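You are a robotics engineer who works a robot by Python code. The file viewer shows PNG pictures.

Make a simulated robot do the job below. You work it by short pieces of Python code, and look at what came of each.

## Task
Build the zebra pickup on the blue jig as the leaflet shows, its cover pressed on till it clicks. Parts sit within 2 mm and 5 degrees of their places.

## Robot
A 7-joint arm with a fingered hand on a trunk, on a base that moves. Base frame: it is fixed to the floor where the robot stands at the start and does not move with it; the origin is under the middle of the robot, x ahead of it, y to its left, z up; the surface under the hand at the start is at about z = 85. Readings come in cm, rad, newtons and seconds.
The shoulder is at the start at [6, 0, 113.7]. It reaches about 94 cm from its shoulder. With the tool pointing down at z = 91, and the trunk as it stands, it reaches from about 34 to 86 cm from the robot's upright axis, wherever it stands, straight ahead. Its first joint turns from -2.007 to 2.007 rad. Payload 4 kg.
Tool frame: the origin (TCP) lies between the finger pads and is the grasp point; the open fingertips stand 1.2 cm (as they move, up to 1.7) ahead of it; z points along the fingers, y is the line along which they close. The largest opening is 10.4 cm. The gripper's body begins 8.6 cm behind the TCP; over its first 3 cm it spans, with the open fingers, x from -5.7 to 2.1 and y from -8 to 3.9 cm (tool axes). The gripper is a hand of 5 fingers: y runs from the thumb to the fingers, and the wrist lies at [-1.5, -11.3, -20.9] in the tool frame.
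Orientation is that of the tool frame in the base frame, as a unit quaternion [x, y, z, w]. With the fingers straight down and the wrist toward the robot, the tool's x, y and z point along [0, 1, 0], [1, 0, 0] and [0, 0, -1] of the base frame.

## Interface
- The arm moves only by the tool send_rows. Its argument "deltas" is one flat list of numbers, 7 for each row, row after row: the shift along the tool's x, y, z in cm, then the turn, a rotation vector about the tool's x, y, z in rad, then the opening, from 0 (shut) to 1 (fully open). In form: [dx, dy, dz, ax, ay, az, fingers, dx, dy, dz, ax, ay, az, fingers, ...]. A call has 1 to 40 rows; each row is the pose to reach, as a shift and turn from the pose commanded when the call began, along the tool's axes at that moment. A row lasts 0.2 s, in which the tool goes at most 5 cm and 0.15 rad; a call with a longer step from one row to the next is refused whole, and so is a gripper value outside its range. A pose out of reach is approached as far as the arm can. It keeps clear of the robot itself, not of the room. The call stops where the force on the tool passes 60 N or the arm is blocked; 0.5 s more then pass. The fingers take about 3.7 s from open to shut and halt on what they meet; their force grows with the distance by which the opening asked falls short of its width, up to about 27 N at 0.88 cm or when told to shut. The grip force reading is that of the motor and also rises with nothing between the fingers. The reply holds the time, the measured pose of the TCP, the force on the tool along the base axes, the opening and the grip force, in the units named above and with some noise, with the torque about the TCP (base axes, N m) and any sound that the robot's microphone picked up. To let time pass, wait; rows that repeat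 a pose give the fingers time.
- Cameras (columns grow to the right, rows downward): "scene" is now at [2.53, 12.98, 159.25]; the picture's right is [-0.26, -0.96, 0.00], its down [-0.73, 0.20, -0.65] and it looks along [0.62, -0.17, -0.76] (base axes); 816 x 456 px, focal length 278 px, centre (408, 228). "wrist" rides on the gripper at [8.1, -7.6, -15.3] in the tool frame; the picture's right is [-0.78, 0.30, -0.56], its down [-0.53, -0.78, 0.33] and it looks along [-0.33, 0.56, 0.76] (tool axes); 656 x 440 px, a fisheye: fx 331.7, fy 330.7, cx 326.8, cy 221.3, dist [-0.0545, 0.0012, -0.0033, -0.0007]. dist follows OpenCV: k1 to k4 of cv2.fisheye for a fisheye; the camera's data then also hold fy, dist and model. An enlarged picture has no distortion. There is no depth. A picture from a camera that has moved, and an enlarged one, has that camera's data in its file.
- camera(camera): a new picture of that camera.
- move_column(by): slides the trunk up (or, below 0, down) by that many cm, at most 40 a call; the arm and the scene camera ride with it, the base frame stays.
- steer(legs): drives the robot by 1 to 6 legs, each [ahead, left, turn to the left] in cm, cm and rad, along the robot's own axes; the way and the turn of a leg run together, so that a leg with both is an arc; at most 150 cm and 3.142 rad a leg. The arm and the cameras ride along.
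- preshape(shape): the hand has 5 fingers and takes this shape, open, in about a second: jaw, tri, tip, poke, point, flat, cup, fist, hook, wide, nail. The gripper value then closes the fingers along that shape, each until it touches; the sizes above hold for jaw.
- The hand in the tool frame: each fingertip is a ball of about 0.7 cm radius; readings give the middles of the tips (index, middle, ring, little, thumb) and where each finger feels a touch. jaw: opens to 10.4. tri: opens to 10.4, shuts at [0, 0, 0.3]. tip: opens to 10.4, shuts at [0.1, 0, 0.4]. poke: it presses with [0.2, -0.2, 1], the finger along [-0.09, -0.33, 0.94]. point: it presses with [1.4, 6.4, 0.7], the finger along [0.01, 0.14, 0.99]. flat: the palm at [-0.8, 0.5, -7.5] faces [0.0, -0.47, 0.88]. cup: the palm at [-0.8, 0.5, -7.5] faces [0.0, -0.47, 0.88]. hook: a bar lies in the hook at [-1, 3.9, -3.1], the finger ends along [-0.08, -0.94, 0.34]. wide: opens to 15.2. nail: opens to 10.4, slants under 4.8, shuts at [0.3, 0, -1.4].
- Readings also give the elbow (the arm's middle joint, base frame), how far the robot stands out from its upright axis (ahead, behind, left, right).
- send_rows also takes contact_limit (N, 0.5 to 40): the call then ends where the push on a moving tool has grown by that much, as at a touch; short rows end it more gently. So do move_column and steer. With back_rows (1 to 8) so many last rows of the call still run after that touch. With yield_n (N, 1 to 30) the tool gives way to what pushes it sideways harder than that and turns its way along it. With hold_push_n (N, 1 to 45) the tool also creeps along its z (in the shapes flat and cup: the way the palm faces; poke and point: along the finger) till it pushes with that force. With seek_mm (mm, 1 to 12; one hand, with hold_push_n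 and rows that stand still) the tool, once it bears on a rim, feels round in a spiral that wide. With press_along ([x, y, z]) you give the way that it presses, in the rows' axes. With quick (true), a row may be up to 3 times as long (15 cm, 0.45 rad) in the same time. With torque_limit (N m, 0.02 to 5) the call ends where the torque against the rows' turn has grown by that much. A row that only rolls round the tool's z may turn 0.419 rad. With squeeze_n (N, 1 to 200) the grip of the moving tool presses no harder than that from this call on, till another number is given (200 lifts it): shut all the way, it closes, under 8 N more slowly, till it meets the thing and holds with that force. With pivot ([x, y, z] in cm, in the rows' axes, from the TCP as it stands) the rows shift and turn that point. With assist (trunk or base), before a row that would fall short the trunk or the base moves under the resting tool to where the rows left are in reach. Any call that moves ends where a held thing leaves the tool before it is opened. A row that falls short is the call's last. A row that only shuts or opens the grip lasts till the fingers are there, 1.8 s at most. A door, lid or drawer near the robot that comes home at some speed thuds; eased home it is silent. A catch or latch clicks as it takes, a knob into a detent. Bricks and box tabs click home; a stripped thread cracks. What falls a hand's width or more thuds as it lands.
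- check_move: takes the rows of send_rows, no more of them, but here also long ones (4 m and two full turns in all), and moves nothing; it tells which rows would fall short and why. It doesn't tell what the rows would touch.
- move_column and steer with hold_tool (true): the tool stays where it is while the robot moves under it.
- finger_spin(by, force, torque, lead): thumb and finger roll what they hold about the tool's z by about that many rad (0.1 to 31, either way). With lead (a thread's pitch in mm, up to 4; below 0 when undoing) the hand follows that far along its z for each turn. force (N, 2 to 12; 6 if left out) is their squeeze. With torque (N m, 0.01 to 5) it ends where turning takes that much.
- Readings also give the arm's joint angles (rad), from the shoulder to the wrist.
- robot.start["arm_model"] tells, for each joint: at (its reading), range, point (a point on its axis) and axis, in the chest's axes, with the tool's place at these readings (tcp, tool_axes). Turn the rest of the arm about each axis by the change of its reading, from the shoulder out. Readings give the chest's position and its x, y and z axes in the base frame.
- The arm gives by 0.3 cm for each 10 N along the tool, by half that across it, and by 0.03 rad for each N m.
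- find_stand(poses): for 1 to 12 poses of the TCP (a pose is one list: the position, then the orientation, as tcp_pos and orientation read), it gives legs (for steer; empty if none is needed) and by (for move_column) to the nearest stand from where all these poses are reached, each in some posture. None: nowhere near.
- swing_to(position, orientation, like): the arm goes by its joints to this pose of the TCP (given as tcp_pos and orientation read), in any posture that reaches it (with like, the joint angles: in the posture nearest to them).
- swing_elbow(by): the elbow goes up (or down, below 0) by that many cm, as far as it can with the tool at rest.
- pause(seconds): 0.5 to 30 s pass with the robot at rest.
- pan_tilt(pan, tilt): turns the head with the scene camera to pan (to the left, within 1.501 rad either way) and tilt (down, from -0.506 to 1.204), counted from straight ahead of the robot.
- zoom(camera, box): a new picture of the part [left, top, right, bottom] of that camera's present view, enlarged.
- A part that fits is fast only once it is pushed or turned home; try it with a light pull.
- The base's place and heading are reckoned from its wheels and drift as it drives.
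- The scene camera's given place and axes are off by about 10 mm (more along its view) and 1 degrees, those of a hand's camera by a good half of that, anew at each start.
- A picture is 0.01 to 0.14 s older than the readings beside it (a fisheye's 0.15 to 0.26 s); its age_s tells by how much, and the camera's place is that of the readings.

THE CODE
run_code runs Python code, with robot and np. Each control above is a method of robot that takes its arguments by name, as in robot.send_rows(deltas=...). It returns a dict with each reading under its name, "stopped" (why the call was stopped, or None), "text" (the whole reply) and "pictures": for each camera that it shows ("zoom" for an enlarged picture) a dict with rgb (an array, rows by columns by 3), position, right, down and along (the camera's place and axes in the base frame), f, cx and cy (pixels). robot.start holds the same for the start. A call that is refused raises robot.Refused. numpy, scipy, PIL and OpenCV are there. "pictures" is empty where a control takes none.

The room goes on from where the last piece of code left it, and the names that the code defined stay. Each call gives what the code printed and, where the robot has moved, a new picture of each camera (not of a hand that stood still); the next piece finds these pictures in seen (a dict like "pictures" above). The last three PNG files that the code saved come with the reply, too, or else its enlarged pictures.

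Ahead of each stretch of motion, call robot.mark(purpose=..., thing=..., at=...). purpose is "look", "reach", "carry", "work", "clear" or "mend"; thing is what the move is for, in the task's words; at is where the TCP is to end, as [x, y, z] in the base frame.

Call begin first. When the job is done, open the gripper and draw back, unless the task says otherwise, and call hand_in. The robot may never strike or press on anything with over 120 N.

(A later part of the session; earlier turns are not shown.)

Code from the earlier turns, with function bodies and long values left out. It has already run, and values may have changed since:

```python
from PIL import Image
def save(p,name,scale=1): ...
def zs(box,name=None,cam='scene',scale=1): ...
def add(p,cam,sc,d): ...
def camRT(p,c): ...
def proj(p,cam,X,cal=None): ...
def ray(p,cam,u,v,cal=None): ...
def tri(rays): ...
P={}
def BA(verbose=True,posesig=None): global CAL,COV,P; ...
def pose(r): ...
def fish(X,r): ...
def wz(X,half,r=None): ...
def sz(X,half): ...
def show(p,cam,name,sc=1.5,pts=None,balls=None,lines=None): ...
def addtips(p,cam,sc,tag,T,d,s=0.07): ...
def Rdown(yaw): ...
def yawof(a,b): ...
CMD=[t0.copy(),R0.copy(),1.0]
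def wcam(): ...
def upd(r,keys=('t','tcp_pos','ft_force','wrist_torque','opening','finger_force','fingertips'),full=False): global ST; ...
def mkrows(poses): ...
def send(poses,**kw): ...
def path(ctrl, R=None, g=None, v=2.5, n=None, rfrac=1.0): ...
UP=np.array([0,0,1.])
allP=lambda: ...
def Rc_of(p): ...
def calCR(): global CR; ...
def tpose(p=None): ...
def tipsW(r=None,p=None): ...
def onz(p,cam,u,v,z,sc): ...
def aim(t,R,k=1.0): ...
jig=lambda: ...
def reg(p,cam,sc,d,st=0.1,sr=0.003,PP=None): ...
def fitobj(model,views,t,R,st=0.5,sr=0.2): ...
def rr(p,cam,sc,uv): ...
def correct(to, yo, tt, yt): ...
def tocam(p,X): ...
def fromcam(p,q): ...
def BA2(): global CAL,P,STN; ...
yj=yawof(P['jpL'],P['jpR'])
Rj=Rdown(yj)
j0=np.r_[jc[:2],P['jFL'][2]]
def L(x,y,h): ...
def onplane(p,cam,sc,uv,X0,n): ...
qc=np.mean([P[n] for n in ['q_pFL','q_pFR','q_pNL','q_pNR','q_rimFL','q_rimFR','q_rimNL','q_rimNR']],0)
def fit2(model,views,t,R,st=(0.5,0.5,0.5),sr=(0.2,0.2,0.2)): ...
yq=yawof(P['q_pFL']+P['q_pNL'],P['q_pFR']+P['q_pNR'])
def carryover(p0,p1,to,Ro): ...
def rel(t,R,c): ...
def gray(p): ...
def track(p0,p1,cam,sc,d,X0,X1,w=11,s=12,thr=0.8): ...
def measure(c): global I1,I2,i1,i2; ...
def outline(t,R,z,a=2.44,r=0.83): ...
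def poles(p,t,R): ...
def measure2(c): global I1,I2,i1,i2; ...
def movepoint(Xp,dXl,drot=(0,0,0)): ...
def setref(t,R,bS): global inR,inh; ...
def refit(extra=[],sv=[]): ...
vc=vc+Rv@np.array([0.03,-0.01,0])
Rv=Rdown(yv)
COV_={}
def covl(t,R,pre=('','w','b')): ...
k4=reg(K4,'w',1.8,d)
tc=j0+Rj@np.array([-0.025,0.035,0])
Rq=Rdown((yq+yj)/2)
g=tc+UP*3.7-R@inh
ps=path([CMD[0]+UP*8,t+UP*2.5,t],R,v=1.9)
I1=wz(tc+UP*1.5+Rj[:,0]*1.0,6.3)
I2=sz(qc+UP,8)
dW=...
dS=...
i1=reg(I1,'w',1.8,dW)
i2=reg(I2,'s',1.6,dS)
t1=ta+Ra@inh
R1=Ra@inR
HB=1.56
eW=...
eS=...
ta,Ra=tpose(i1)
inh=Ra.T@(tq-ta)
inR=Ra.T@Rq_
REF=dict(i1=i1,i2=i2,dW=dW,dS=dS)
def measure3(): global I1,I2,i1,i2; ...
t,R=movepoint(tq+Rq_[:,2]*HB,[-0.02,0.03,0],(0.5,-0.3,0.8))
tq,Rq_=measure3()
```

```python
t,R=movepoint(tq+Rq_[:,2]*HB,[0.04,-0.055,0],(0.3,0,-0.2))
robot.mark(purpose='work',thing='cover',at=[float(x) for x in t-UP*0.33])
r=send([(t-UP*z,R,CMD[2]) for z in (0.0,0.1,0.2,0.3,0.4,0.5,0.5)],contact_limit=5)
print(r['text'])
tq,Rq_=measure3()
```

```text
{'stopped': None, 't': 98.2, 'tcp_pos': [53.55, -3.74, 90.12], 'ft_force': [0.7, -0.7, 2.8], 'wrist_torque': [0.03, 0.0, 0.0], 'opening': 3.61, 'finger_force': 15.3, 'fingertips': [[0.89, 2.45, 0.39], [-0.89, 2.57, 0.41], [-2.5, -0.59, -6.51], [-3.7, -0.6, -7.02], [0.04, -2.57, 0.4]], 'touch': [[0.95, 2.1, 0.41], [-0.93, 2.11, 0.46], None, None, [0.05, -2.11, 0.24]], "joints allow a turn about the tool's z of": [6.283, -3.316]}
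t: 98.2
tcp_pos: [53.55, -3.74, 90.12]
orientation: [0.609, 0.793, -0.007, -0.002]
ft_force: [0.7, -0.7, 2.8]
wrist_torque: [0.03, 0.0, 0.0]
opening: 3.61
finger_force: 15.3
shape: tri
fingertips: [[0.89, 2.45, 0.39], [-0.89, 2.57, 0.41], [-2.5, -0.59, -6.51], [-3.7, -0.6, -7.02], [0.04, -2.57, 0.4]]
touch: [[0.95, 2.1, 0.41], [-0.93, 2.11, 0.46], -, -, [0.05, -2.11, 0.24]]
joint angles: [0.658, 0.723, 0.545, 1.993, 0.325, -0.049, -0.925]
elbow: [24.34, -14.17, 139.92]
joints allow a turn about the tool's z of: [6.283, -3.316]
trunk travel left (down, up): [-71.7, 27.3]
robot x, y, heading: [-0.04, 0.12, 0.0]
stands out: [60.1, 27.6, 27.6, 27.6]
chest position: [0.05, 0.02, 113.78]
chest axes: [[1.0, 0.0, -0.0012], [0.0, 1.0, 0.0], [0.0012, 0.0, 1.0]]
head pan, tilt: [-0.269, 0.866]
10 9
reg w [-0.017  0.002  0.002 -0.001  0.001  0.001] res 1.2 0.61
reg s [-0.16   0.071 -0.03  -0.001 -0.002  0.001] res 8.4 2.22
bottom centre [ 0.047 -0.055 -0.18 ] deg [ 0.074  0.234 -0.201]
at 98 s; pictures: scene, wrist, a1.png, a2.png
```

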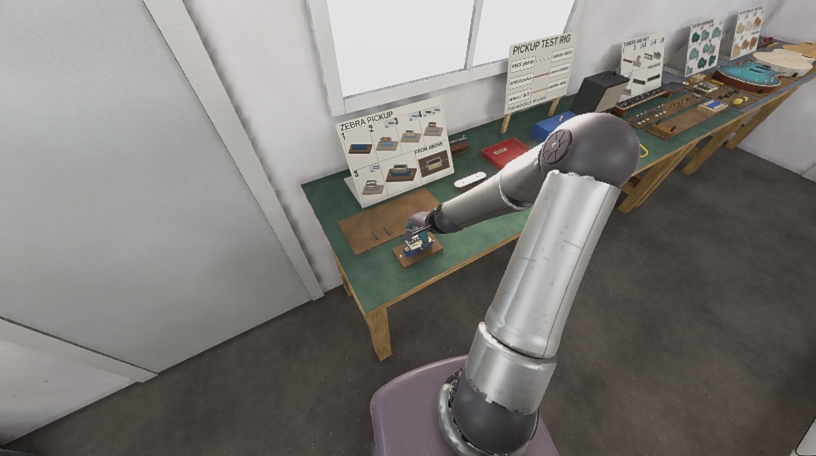

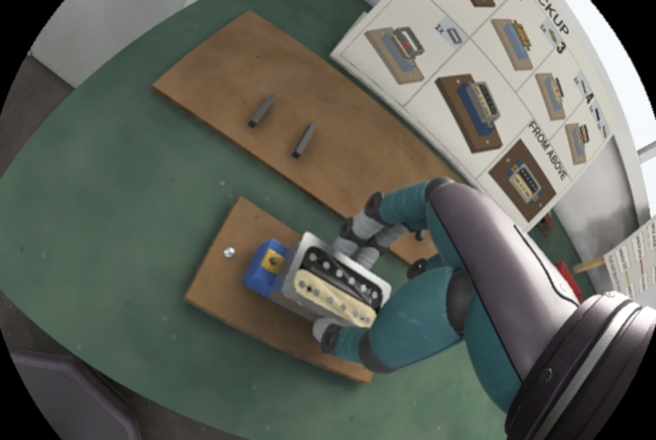

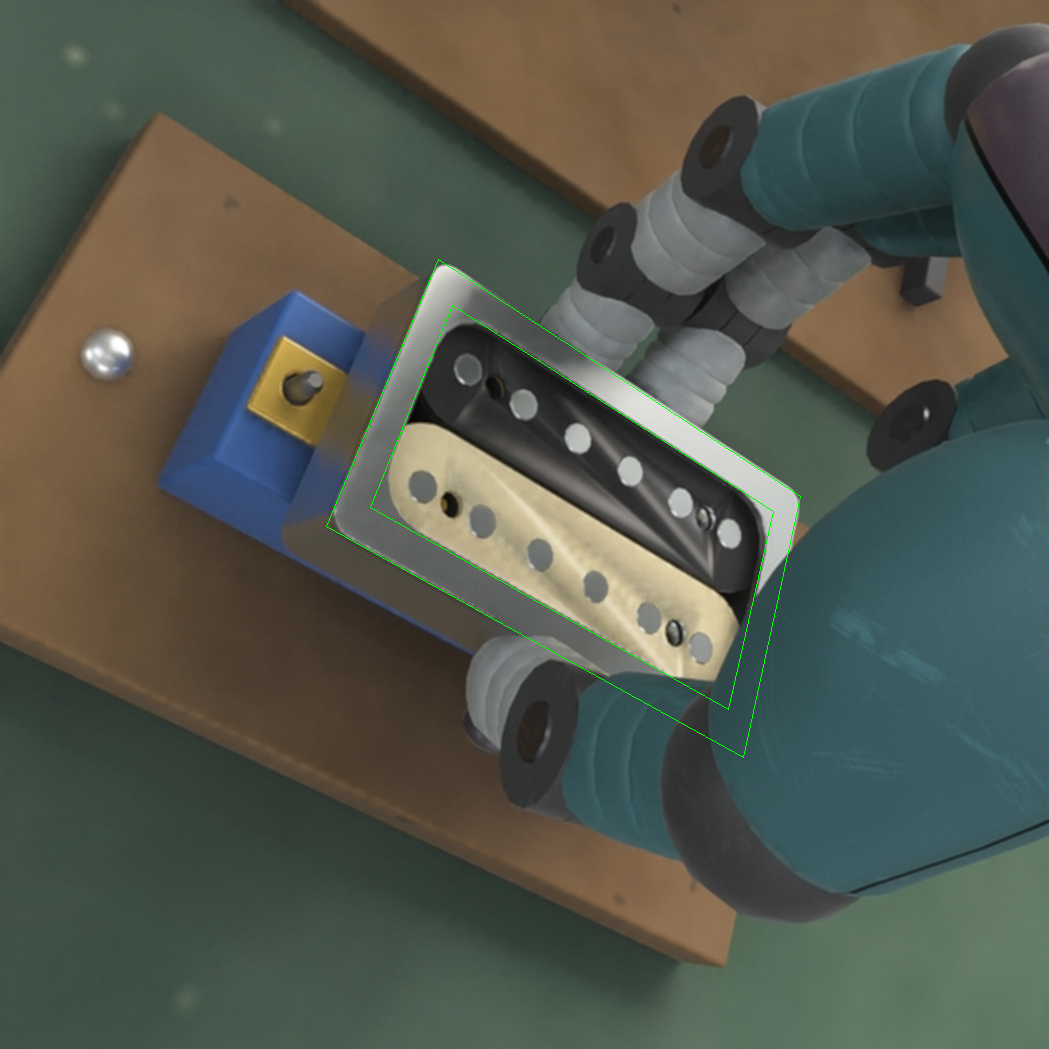

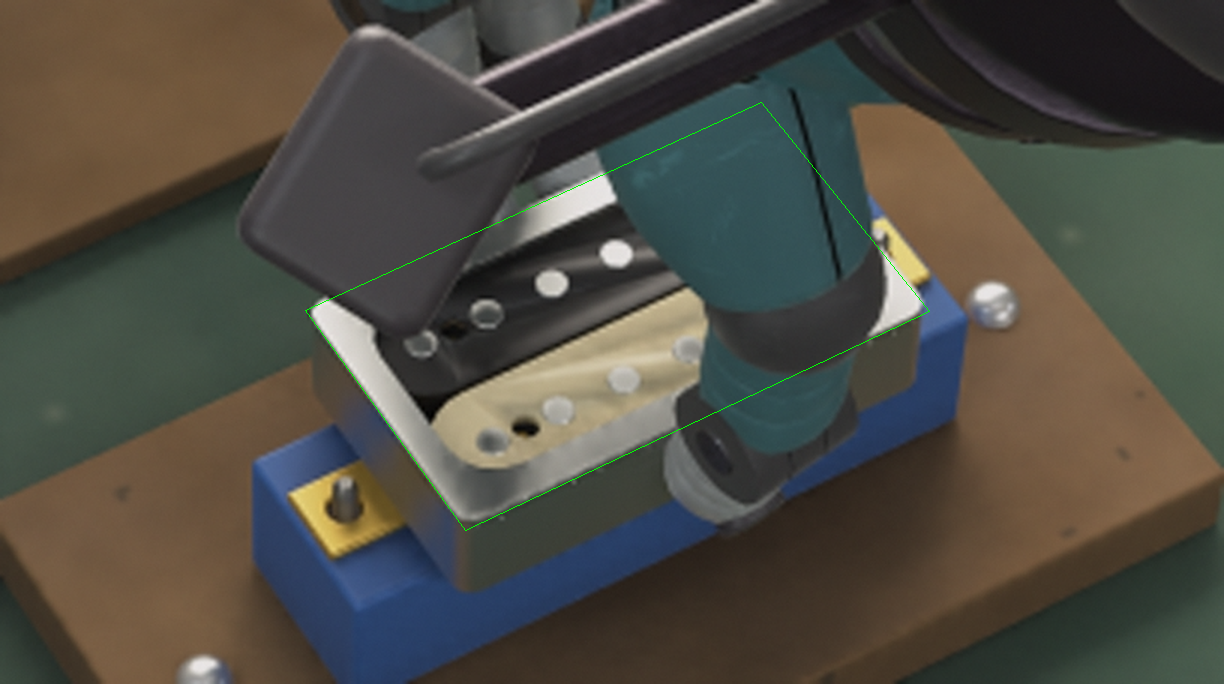

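```python
REF['dS']={k:v for k,v in dS.items() if k!='jbFR'}
t=CMD[0]+Rq@np.array([-0.02,0.04,0]); R=CMD[1]
r=send([(t,R,0.15)]*8,squeeze_n=25,hold_push_n=15)
print(r['text'])
tq,Rq_=measure3()
```

```text
{'stopped': None, 't': 100.8, 'tcp_pos': [53.78, -3.61, 89.96], 'ft_force': [-2.8, 0.8, 16.2], 'mean force': [-2.17, 1.14, 14.24], 'wrist_torque': [0.0, -0.04, 0.01], 'opening': 3.45, 'finger_force': 25.1, 'fingertips': [[0.91, 2.38, 0.26], [-0.92, 2.57, 0.23], [-2.51, -0.38, -6.6], [-3.67, -0.53, -7.12], [0.04, -2.57, 0.4]], 'touch': [[0.96, 2.04, 0.29], [-0.86, 2.0, 0.28], None, None, [-0.01, -2.09, 0.29]], "joints allow a turn about the tool's z of": [6.283, -3.316], 'heard': 'snap'}
t: 100.8
tcp_pos: [53.78, -3.61, 89.96]
orientation: [0.608, 0.794, -0.006, 0.0]
ft_force: [-2.8, 0.8, 16.2]
mean force: [-2.17, 1.14, 14.24]
wrist_torque: [0.0, -0.04, 0.01]
opening: 3.45
finger_force: 25.1
shape: tri
fingertips: [[0.91, 2.38, 0.26], [-0.92, 2.57, 0.23], [-2.51, -0.38, -6.6], [-3.67, -0.53, -7.12], [0.04, -2.57, 0.4]]
touch: [[0.96, 2.04, 0.29], [-0.86, 2.0, 0.28], -, -, [-0.01, -2.09, 0.29]]
joint angles: [0.661, 0.735, 0.548, 1.988, 0.318, -0.059, -0.925]
elbow: [24.63, -14.41, 139.7]
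joints allow a turn about the tool's z of: [6.283, -3.316]
trunk travel left (down, up): [-71.7, 27.3]
robot x, y, heading: [-0.04, 0.12, 0.0]
stands out: [60.1, 27.6, 27.6, 27.6]
chest position: [-0.04, -0.03, 113.76]
chest axes: [[1.0, 0.0, -0.0002], [0.0, 1.0, -0.0003], [0.0002, 0.0003, 1.0]]
head pan, tilt: [-0.269, 0.866]
heard: snap
10 9
reg w [ 0.063  0.001  0.005 -0.001  0.001  0.001] res 1.3 0.64
reg s [ 0.058 -0.034 -0.045  0.     0.    -0.   ] res 1.5 0.45
bottom centre [0.031 0.026 0.002] deg [-0.281  0.094 -0.31 ]
at 101 s; pictures: scene, wrist, a1.png, a2.png
```

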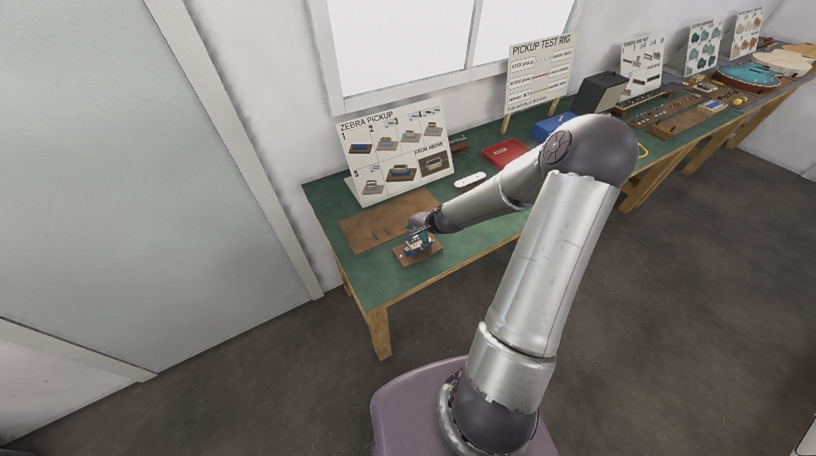

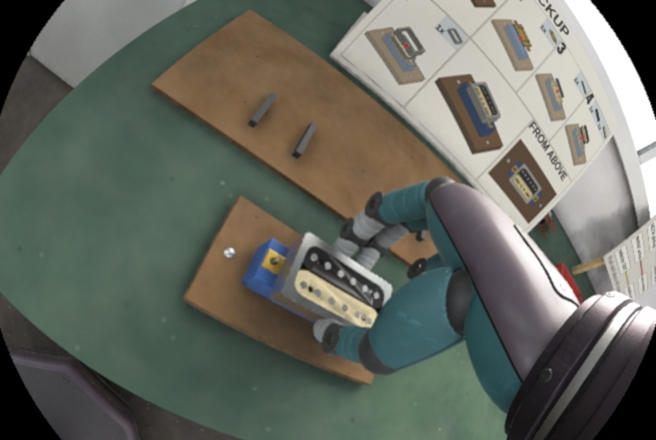

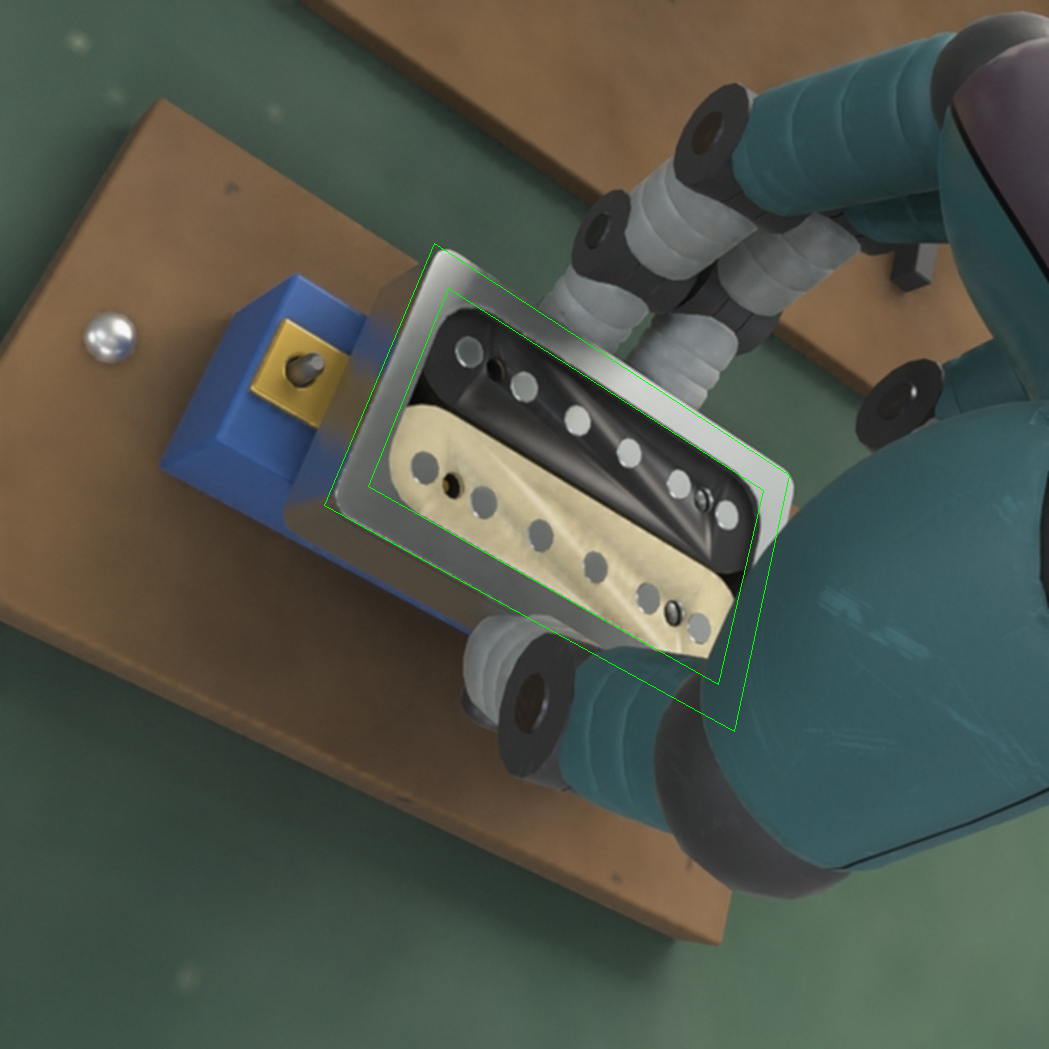

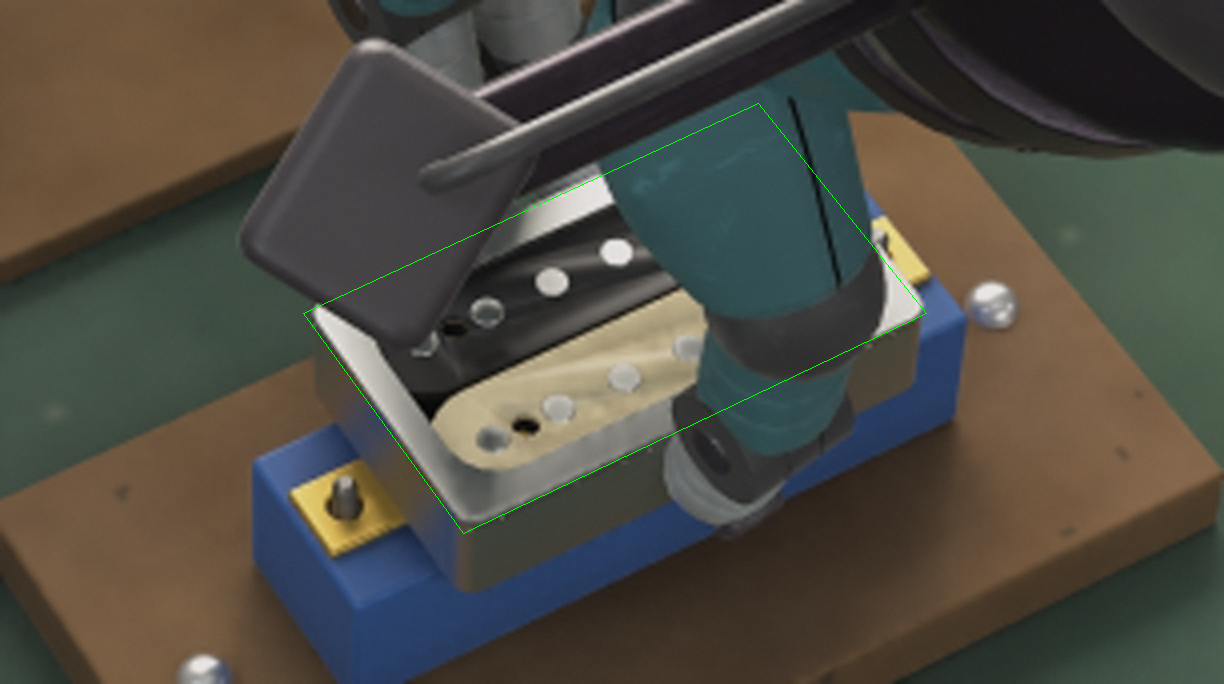

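```python
Ya=sz(P['jpL']-Rj[:,0]*1.0,4); Wa=i1
robot.mark(purpose='work',thing='cover',at=[float(x) for x in CMD[0]+UP*0.4])
t0_,R=CMD[0].copy(),CMD[1]; side=Rq@np.array([0.01,-0.03,0])
r=send([(t0_+side+UP*z,R,0.15) for z in (0.3,0.55,0.8,0.8,0.8,0.8)])
tq,Rq_=measure3()
Yb=sz(P['jpL']-Rj[:,0]*1.0,4)
Image.fromarray(np.vstack([Ya['rgb'],Yb['rgb']]).astype(np.uint8)).save('a2.png')
```

```text
{'stopped': None, 't': 102.1, 'tcp_pos': [53.7, -3.77, 89.96], 'ft_force': [0.6, 0.1, -2.3], 'mean force': [0.42, 0.32, -1.28], 'wrist_torque': [0.03, -0.02, 0.01], 'opening': 3.38, 'finger_force': 24.5, 'fingertips': [[0.9, 2.55, 0.39], [-0.93, 2.44, 0.43], [-2.51, -0.38, -6.6], [-3.67, -0.53, -7.12], [-0.03, -2.55, 0.33]], 'touch': [[0.91, 2.08, 0.34], [-0.89, 2.07, 0.44], None, None, [0.06, -2.09, 0.29]], "joints allow a turn about the tool's z of": [6.283, -3.316]}
10 9
reg w [ 0.013 -0.013  0.044 -0.001  0.001  0.001] res 2.2 0.75
reg s [ 0.049 -0.02  -0.021  0.     0.    -0.   ] res 2.1 0.6
bottom centre [ 0.001 -0.037 -0.128] deg [ 0.122  0.218 -0.22 ]
at 102 s; pictures: scene, wrist, a1.png, a2.png
```

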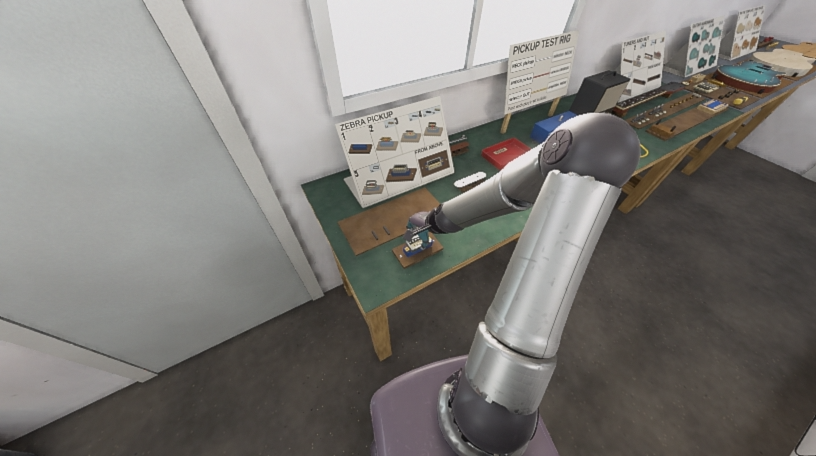

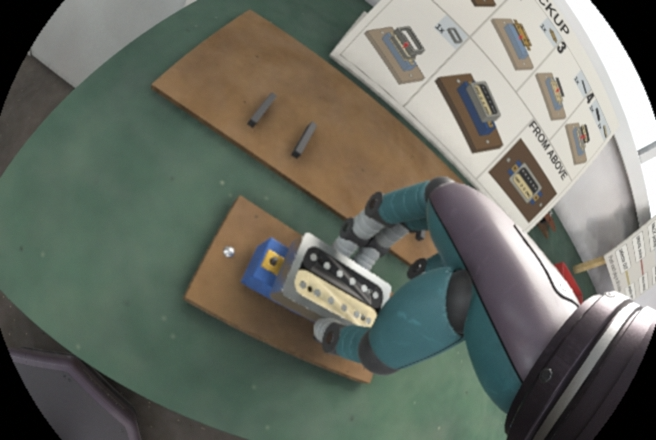

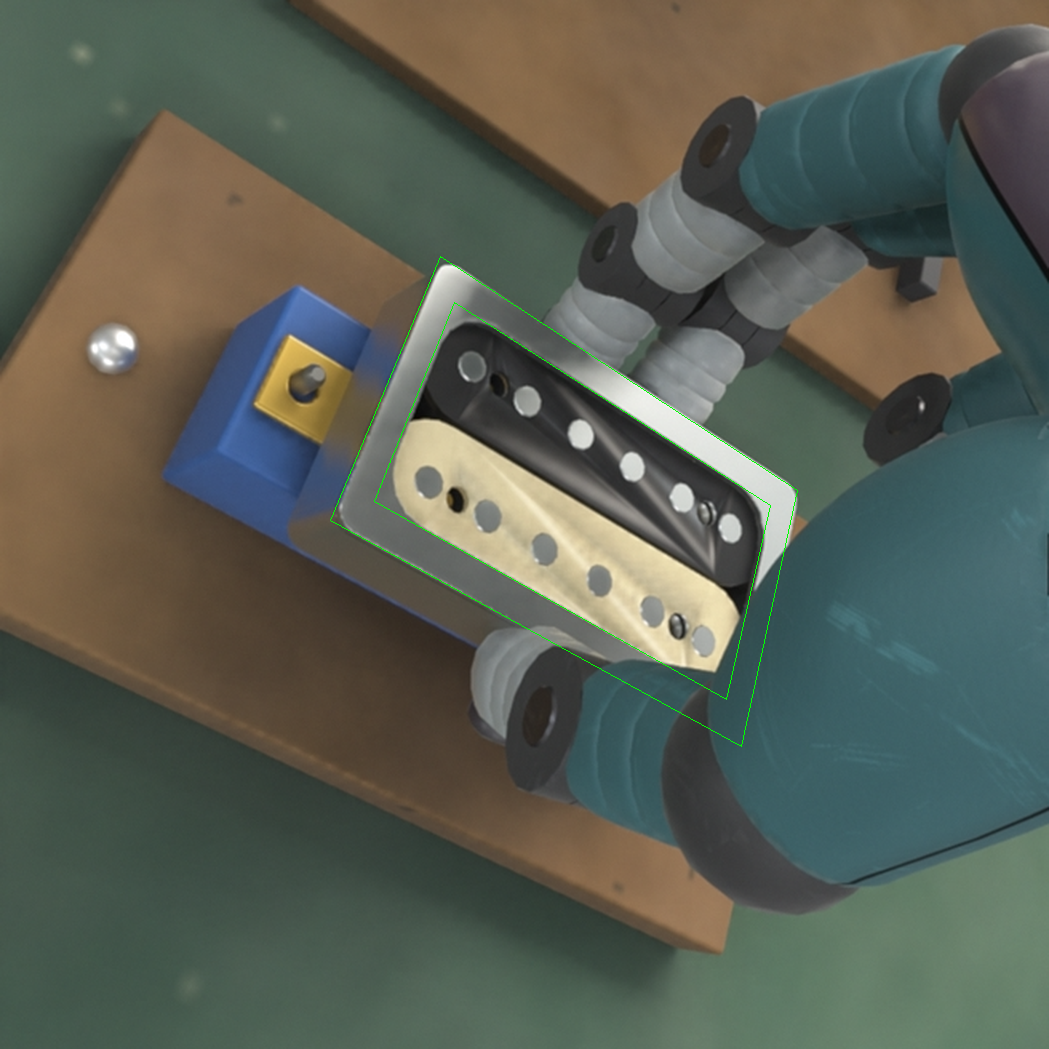

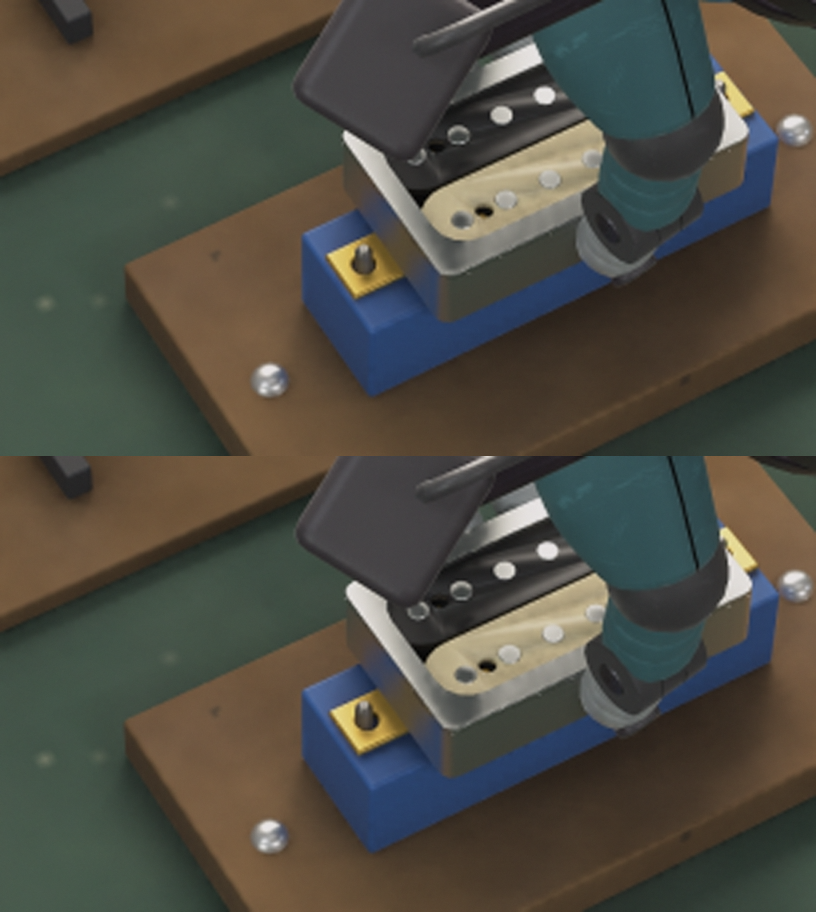

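```python
t0_,R=CMD[0].copy(),CMD[1]
r=send([(t0_+UP*z,R,0.15) for z in (0.12,0.22,0.22,0.22,0.22)])
tq,Rq_=measure3()
Yb=sz(P['jpL']-Rj[:,0]*1.0,4)
Image.fromarray(np.vstack([Ya['rgb'][60:400,230:816],Yb['rgb'][60:400,230:816]]).astype(np.uint8)).resize((996,1156),Image.LANCZOS).save('a2.png')
```

```text
{'stopped': None, 't': 103.2, 'tcp_pos': [53.59, -3.7, 90.33], 'ft_force': [1.4, 1.5, -1.4], 'mean force': [1.24, 0.8, -1.41], 'wrist_torque': [-0.01, 0.0, 0.03], 'opening': 3.38, 'finger_force': 25.0, 'fingertips': [[0.9, 2.55, 0.39], [-0.93, 2.44, 0.43], [-2.51, -0.38, -6.6], [-3.67, -0.53, -7.12], [-0.03, -2.55, 0.33]], 'touch': [[0.91, 2.09, 0.37], [-0.87, 2.11, 0.37], None, None, [0.04, -2.17, 0.34]], "joints allow a turn about the tool's z of": [0.698, -3.316]}
10 8
reg w [ 0.03   0.029  0.001 -0.     0.     0.   ] res 1.5 0.64
reg s [ 0.043 -0.014 -0.023  0.     0.    -0.   ] res 1.1 0.37
bottom centre [ 0.02  -0.052 -0.361] deg [ 0.09   0.201 -0.251]
at 103 s; pictures: scene, wrist, a1.png, a2.png
```

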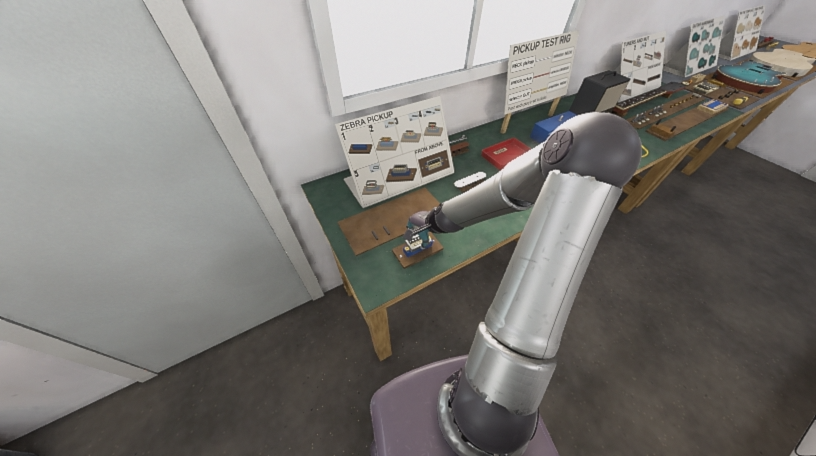

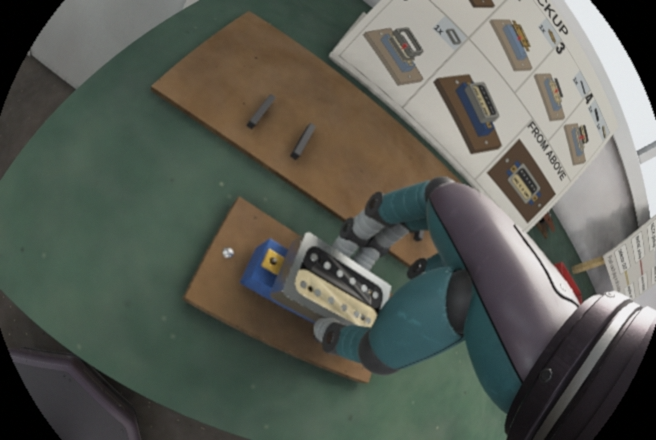

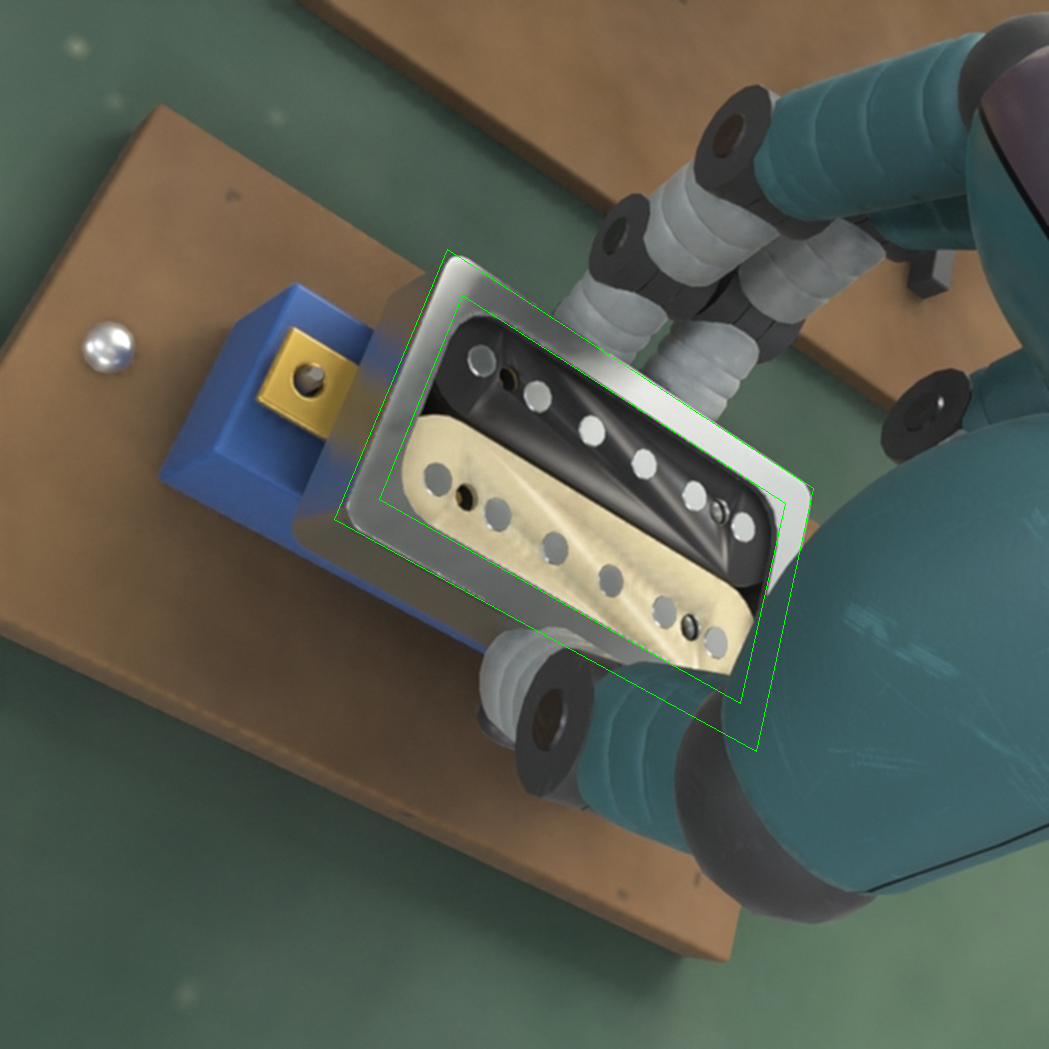

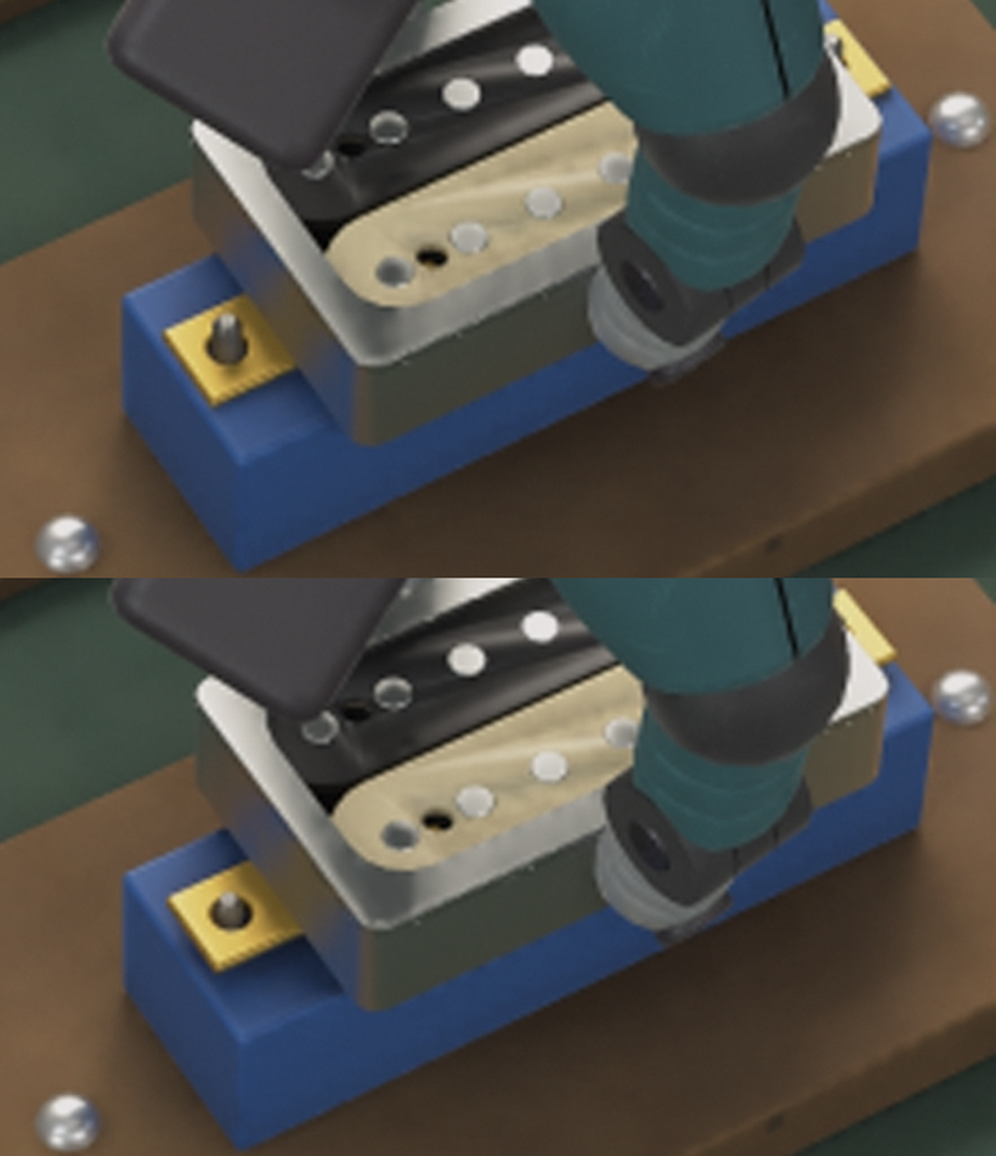

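```python
t0_,R=CMD[0]+Rq@np.array([0.03,0.08,0]),CMD[1]
robot.mark(purpose='work',thing='zebra pickup',at=[float(x) for x in t0_-UP*0.3])
r=send([(t0_-UP*z,R,0.15) for z in (0.12,0.28,0.42,0.42,0.42)])
if r['mean force'][2]>0:
    end=CMD[0]+np.array([-3,-8,13])
    robot.mark(purpose='clear',thing='zebra pickup',at=[float(x) for x in end])
    r=send([(CMD[0],R,0.54)])
    ps=path([CMD[0]+UP*6,CMD[0]+UP*9,end],R,0.7,v=1.8)
    r=send(ps+ps[-1:]*2)
K2=sz(qc+UP,7); show(K2,'s','a1.png',1.6)
K1=wz(tc+UP,7); show(K1,'w','a2.png',1.6)
K3=zs([300,90,560,290]); show(K3,'s','a3.png',1.5)
```

```text
{'stopped': None, 't': 104.3, 'tcp_pos': [53.65, -3.63, 90.0], 'ft_force': [-0.2, 1.4, 3.2], 'mean force': [-0.37, 0.02, 3.27], 'wrist_torque': [0.0, -0.09, -0.01], 'opening': 3.38, 'finger_force': 25.2, 'fingertips': [[0.9, 2.55, 0.39], [-0.93, 2.44, 0.43], [-2.51, -0.38, -6.6], [-3.67, -0.53, -7.12], [-0.03, -2.55, 0.33]], 'touch': [[0.88, 2.11, 0.42], [-0.97, 2.11, 0.37], None, None, [0.01, -2.06, 0.29]], "joints allow a turn about the tool's z of": [6.283, -3.316]}
{'stopped': None, 't': 105.7, 'tcp_pos': [53.53, -3.68, 89.95], 'ft_force': [-0.4, 0.2, 0.7], 'mean force': [0.19, 0.4, 1.32], 'wrist_torque': [-0.06, 0.0, 0.01], 'opening': 5.65, 'finger_force': 0.0, 'fingertips': [[0.89, 3.42, 0.37], [-0.98, 3.54, 0.42], [-2.58, -0.68, -5.76], [-3.65, -0.75, -6.24], [-0.02, -3.63, 0.28]], "joints allow a turn about the tool's z of": [6.283, -3.316]}
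{'stopped': None, 't': 108.3, 'tcp_pos': [50.59, -11.63, 102.88], 'ft_force': [-0.6, 0.7, 1.0], 'mean force': [-0.26, 0.01, -0.02], 'wrist_torque': [0.02, 0.03, 0.01], 'opening': 7.24, 'finger_force': 0.0, 'fingertips': [[0.95, 4.28, 0.36], [-0.98, 4.31, 0.43], [-2.47, -0.67, -5.46], [-3.61, -0.81, -6.17], [0.01, -4.37, 0.28]], "joints allow a turn about the tool's z of": [0.524, -2.967]}
at 108 s; pictures: scene, wrist, a1.png, a2.png, a3.png
```

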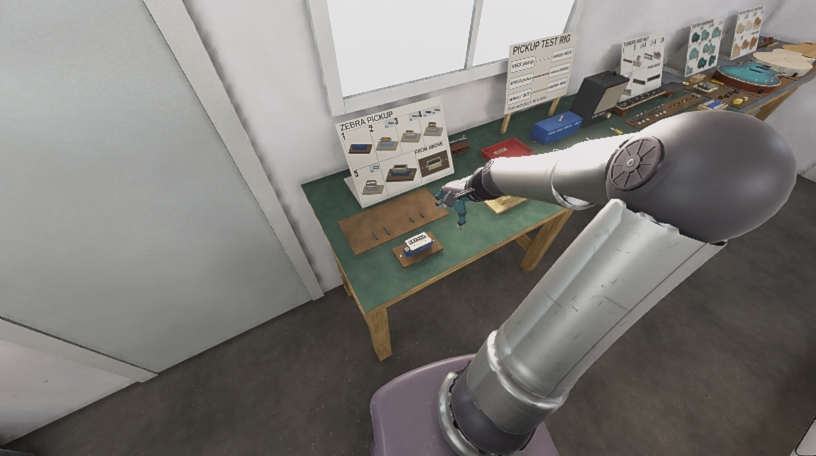

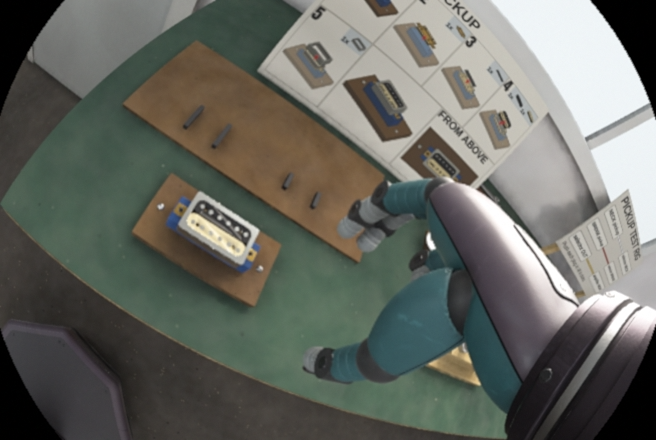

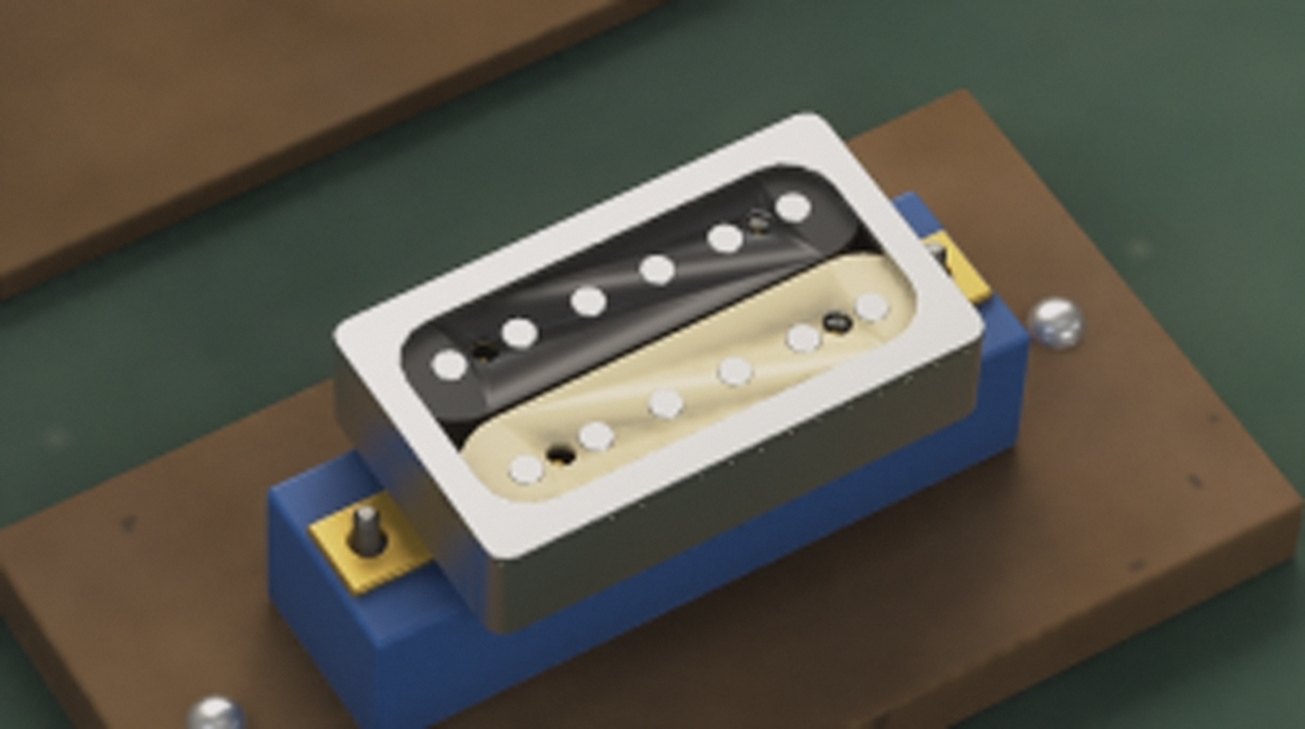

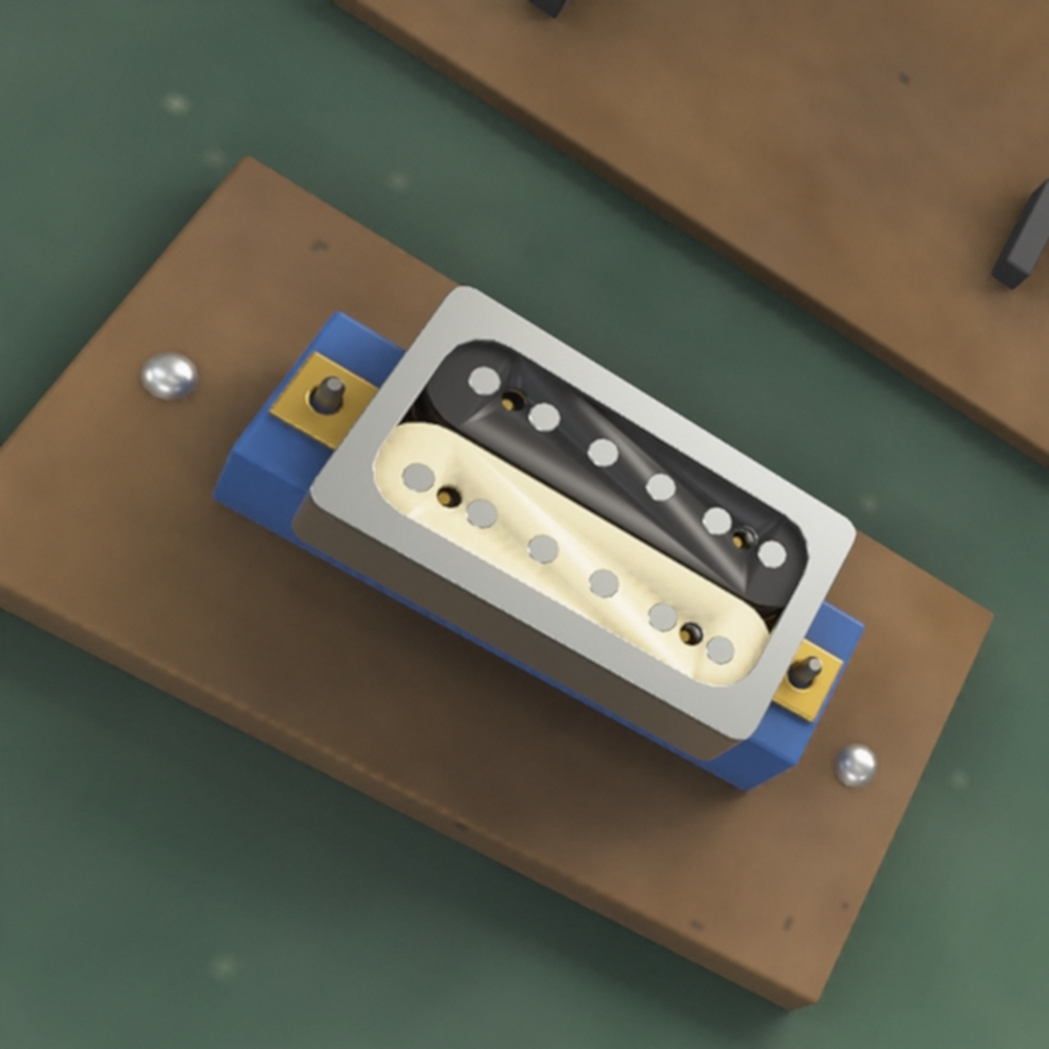

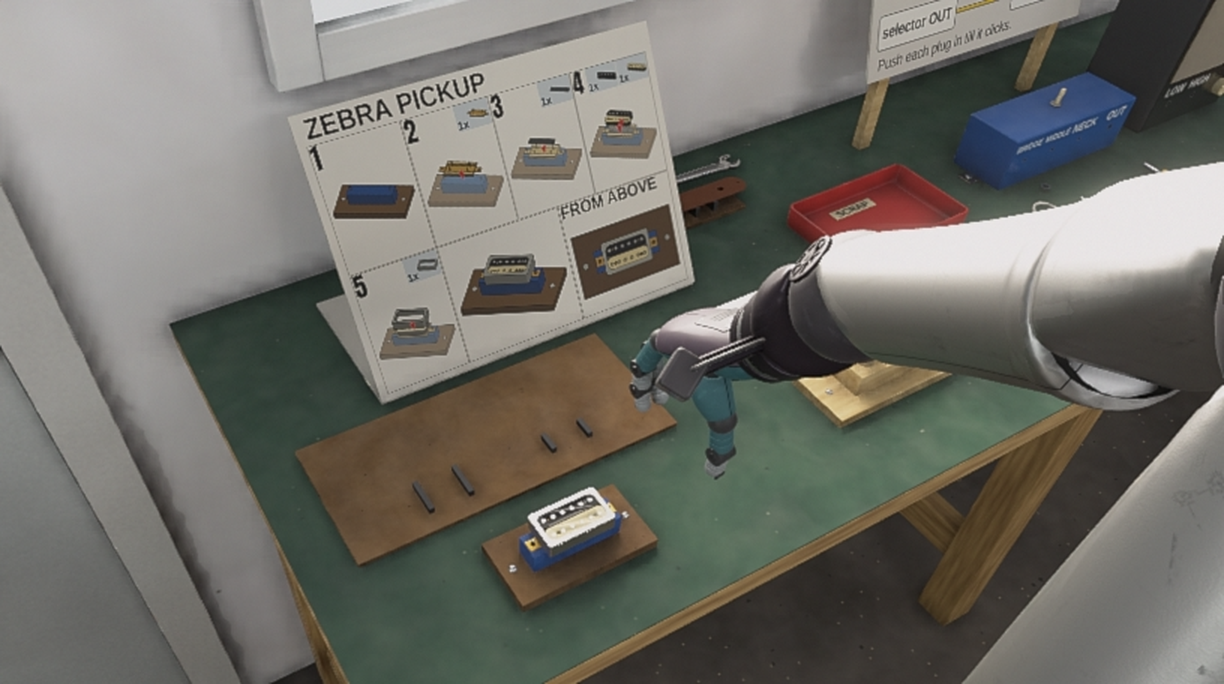

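```python
k1=reg(K1,'w',1.6,dict(t2=(176,103),t3=(398,181),jbFL=(248,154),sp8=(319,246),jFL=(341,311),jNL=(231,452),jFR=(865,625),jNR=(796,765),scL=(169,376),scR=(856,765),jpL=(334,382),jpR=(814,663),sp9=(788,923),sp10=(697,925),jbNR=(819,1000),jbFR=(994,615)))
Lc=lambda uv,h:(onz(k1,'w',*uv,j0[2]+h,1.6)-j0)@Rj
for n,a,b,h in [('plate',(327,398),(803,675),0.15),('black',(485,380),(772,554),1.515),('cream',(418,477),(720,650),1.515)]:
    A,B=Lc(a,h),Lc(b,h); print(n,((A+B)/2)[:2],'yaw',np.degrees(np.arctan2(*(A-B)[[1,0]])).round(2),'len',np.linalg.norm(A-B).round(2))
tq,Rq_=fit2(COV_,[(k1,'w',1.6,1,[('FL-FR',(520,316)),('FL-FR',(810,494)),('FL-NL',(430,317)),('FL-NL',(335,449)),('NL-NR',(370,537)),('NL-NR',(680,713)),('FR-NR',(843,562)),('FR-NR',(769,705))])],j0+UP*1.68,Rj,st=(0.3,0.3,0.1),sr=(0.02,0.02,0.1))
```

```text
reg w [-0.136  0.062  0.109  0.001  0.003  0.001] res 2.7 0.81
plate [-0.024 -0.036] yaw 0.11 len 8.29
black [-0.06   0.896] yaw 0.3 len 4.98
cream [-0.056 -0.93 ] yaw -0.09 len 4.99
fit [-0.002 -0.089 -0.077] deg [-1.455  0.015  0.115] sd [0.013 0.031 0.068] [0.717 0.851 0.367] res [ 0.2  1.  -0.  -0.1 -0.  -1.1 -0.4  0.5]
at 108 s; pictures: none, as the robot has not moved
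```

Request:
hand_in()

```text
Handed in.
```

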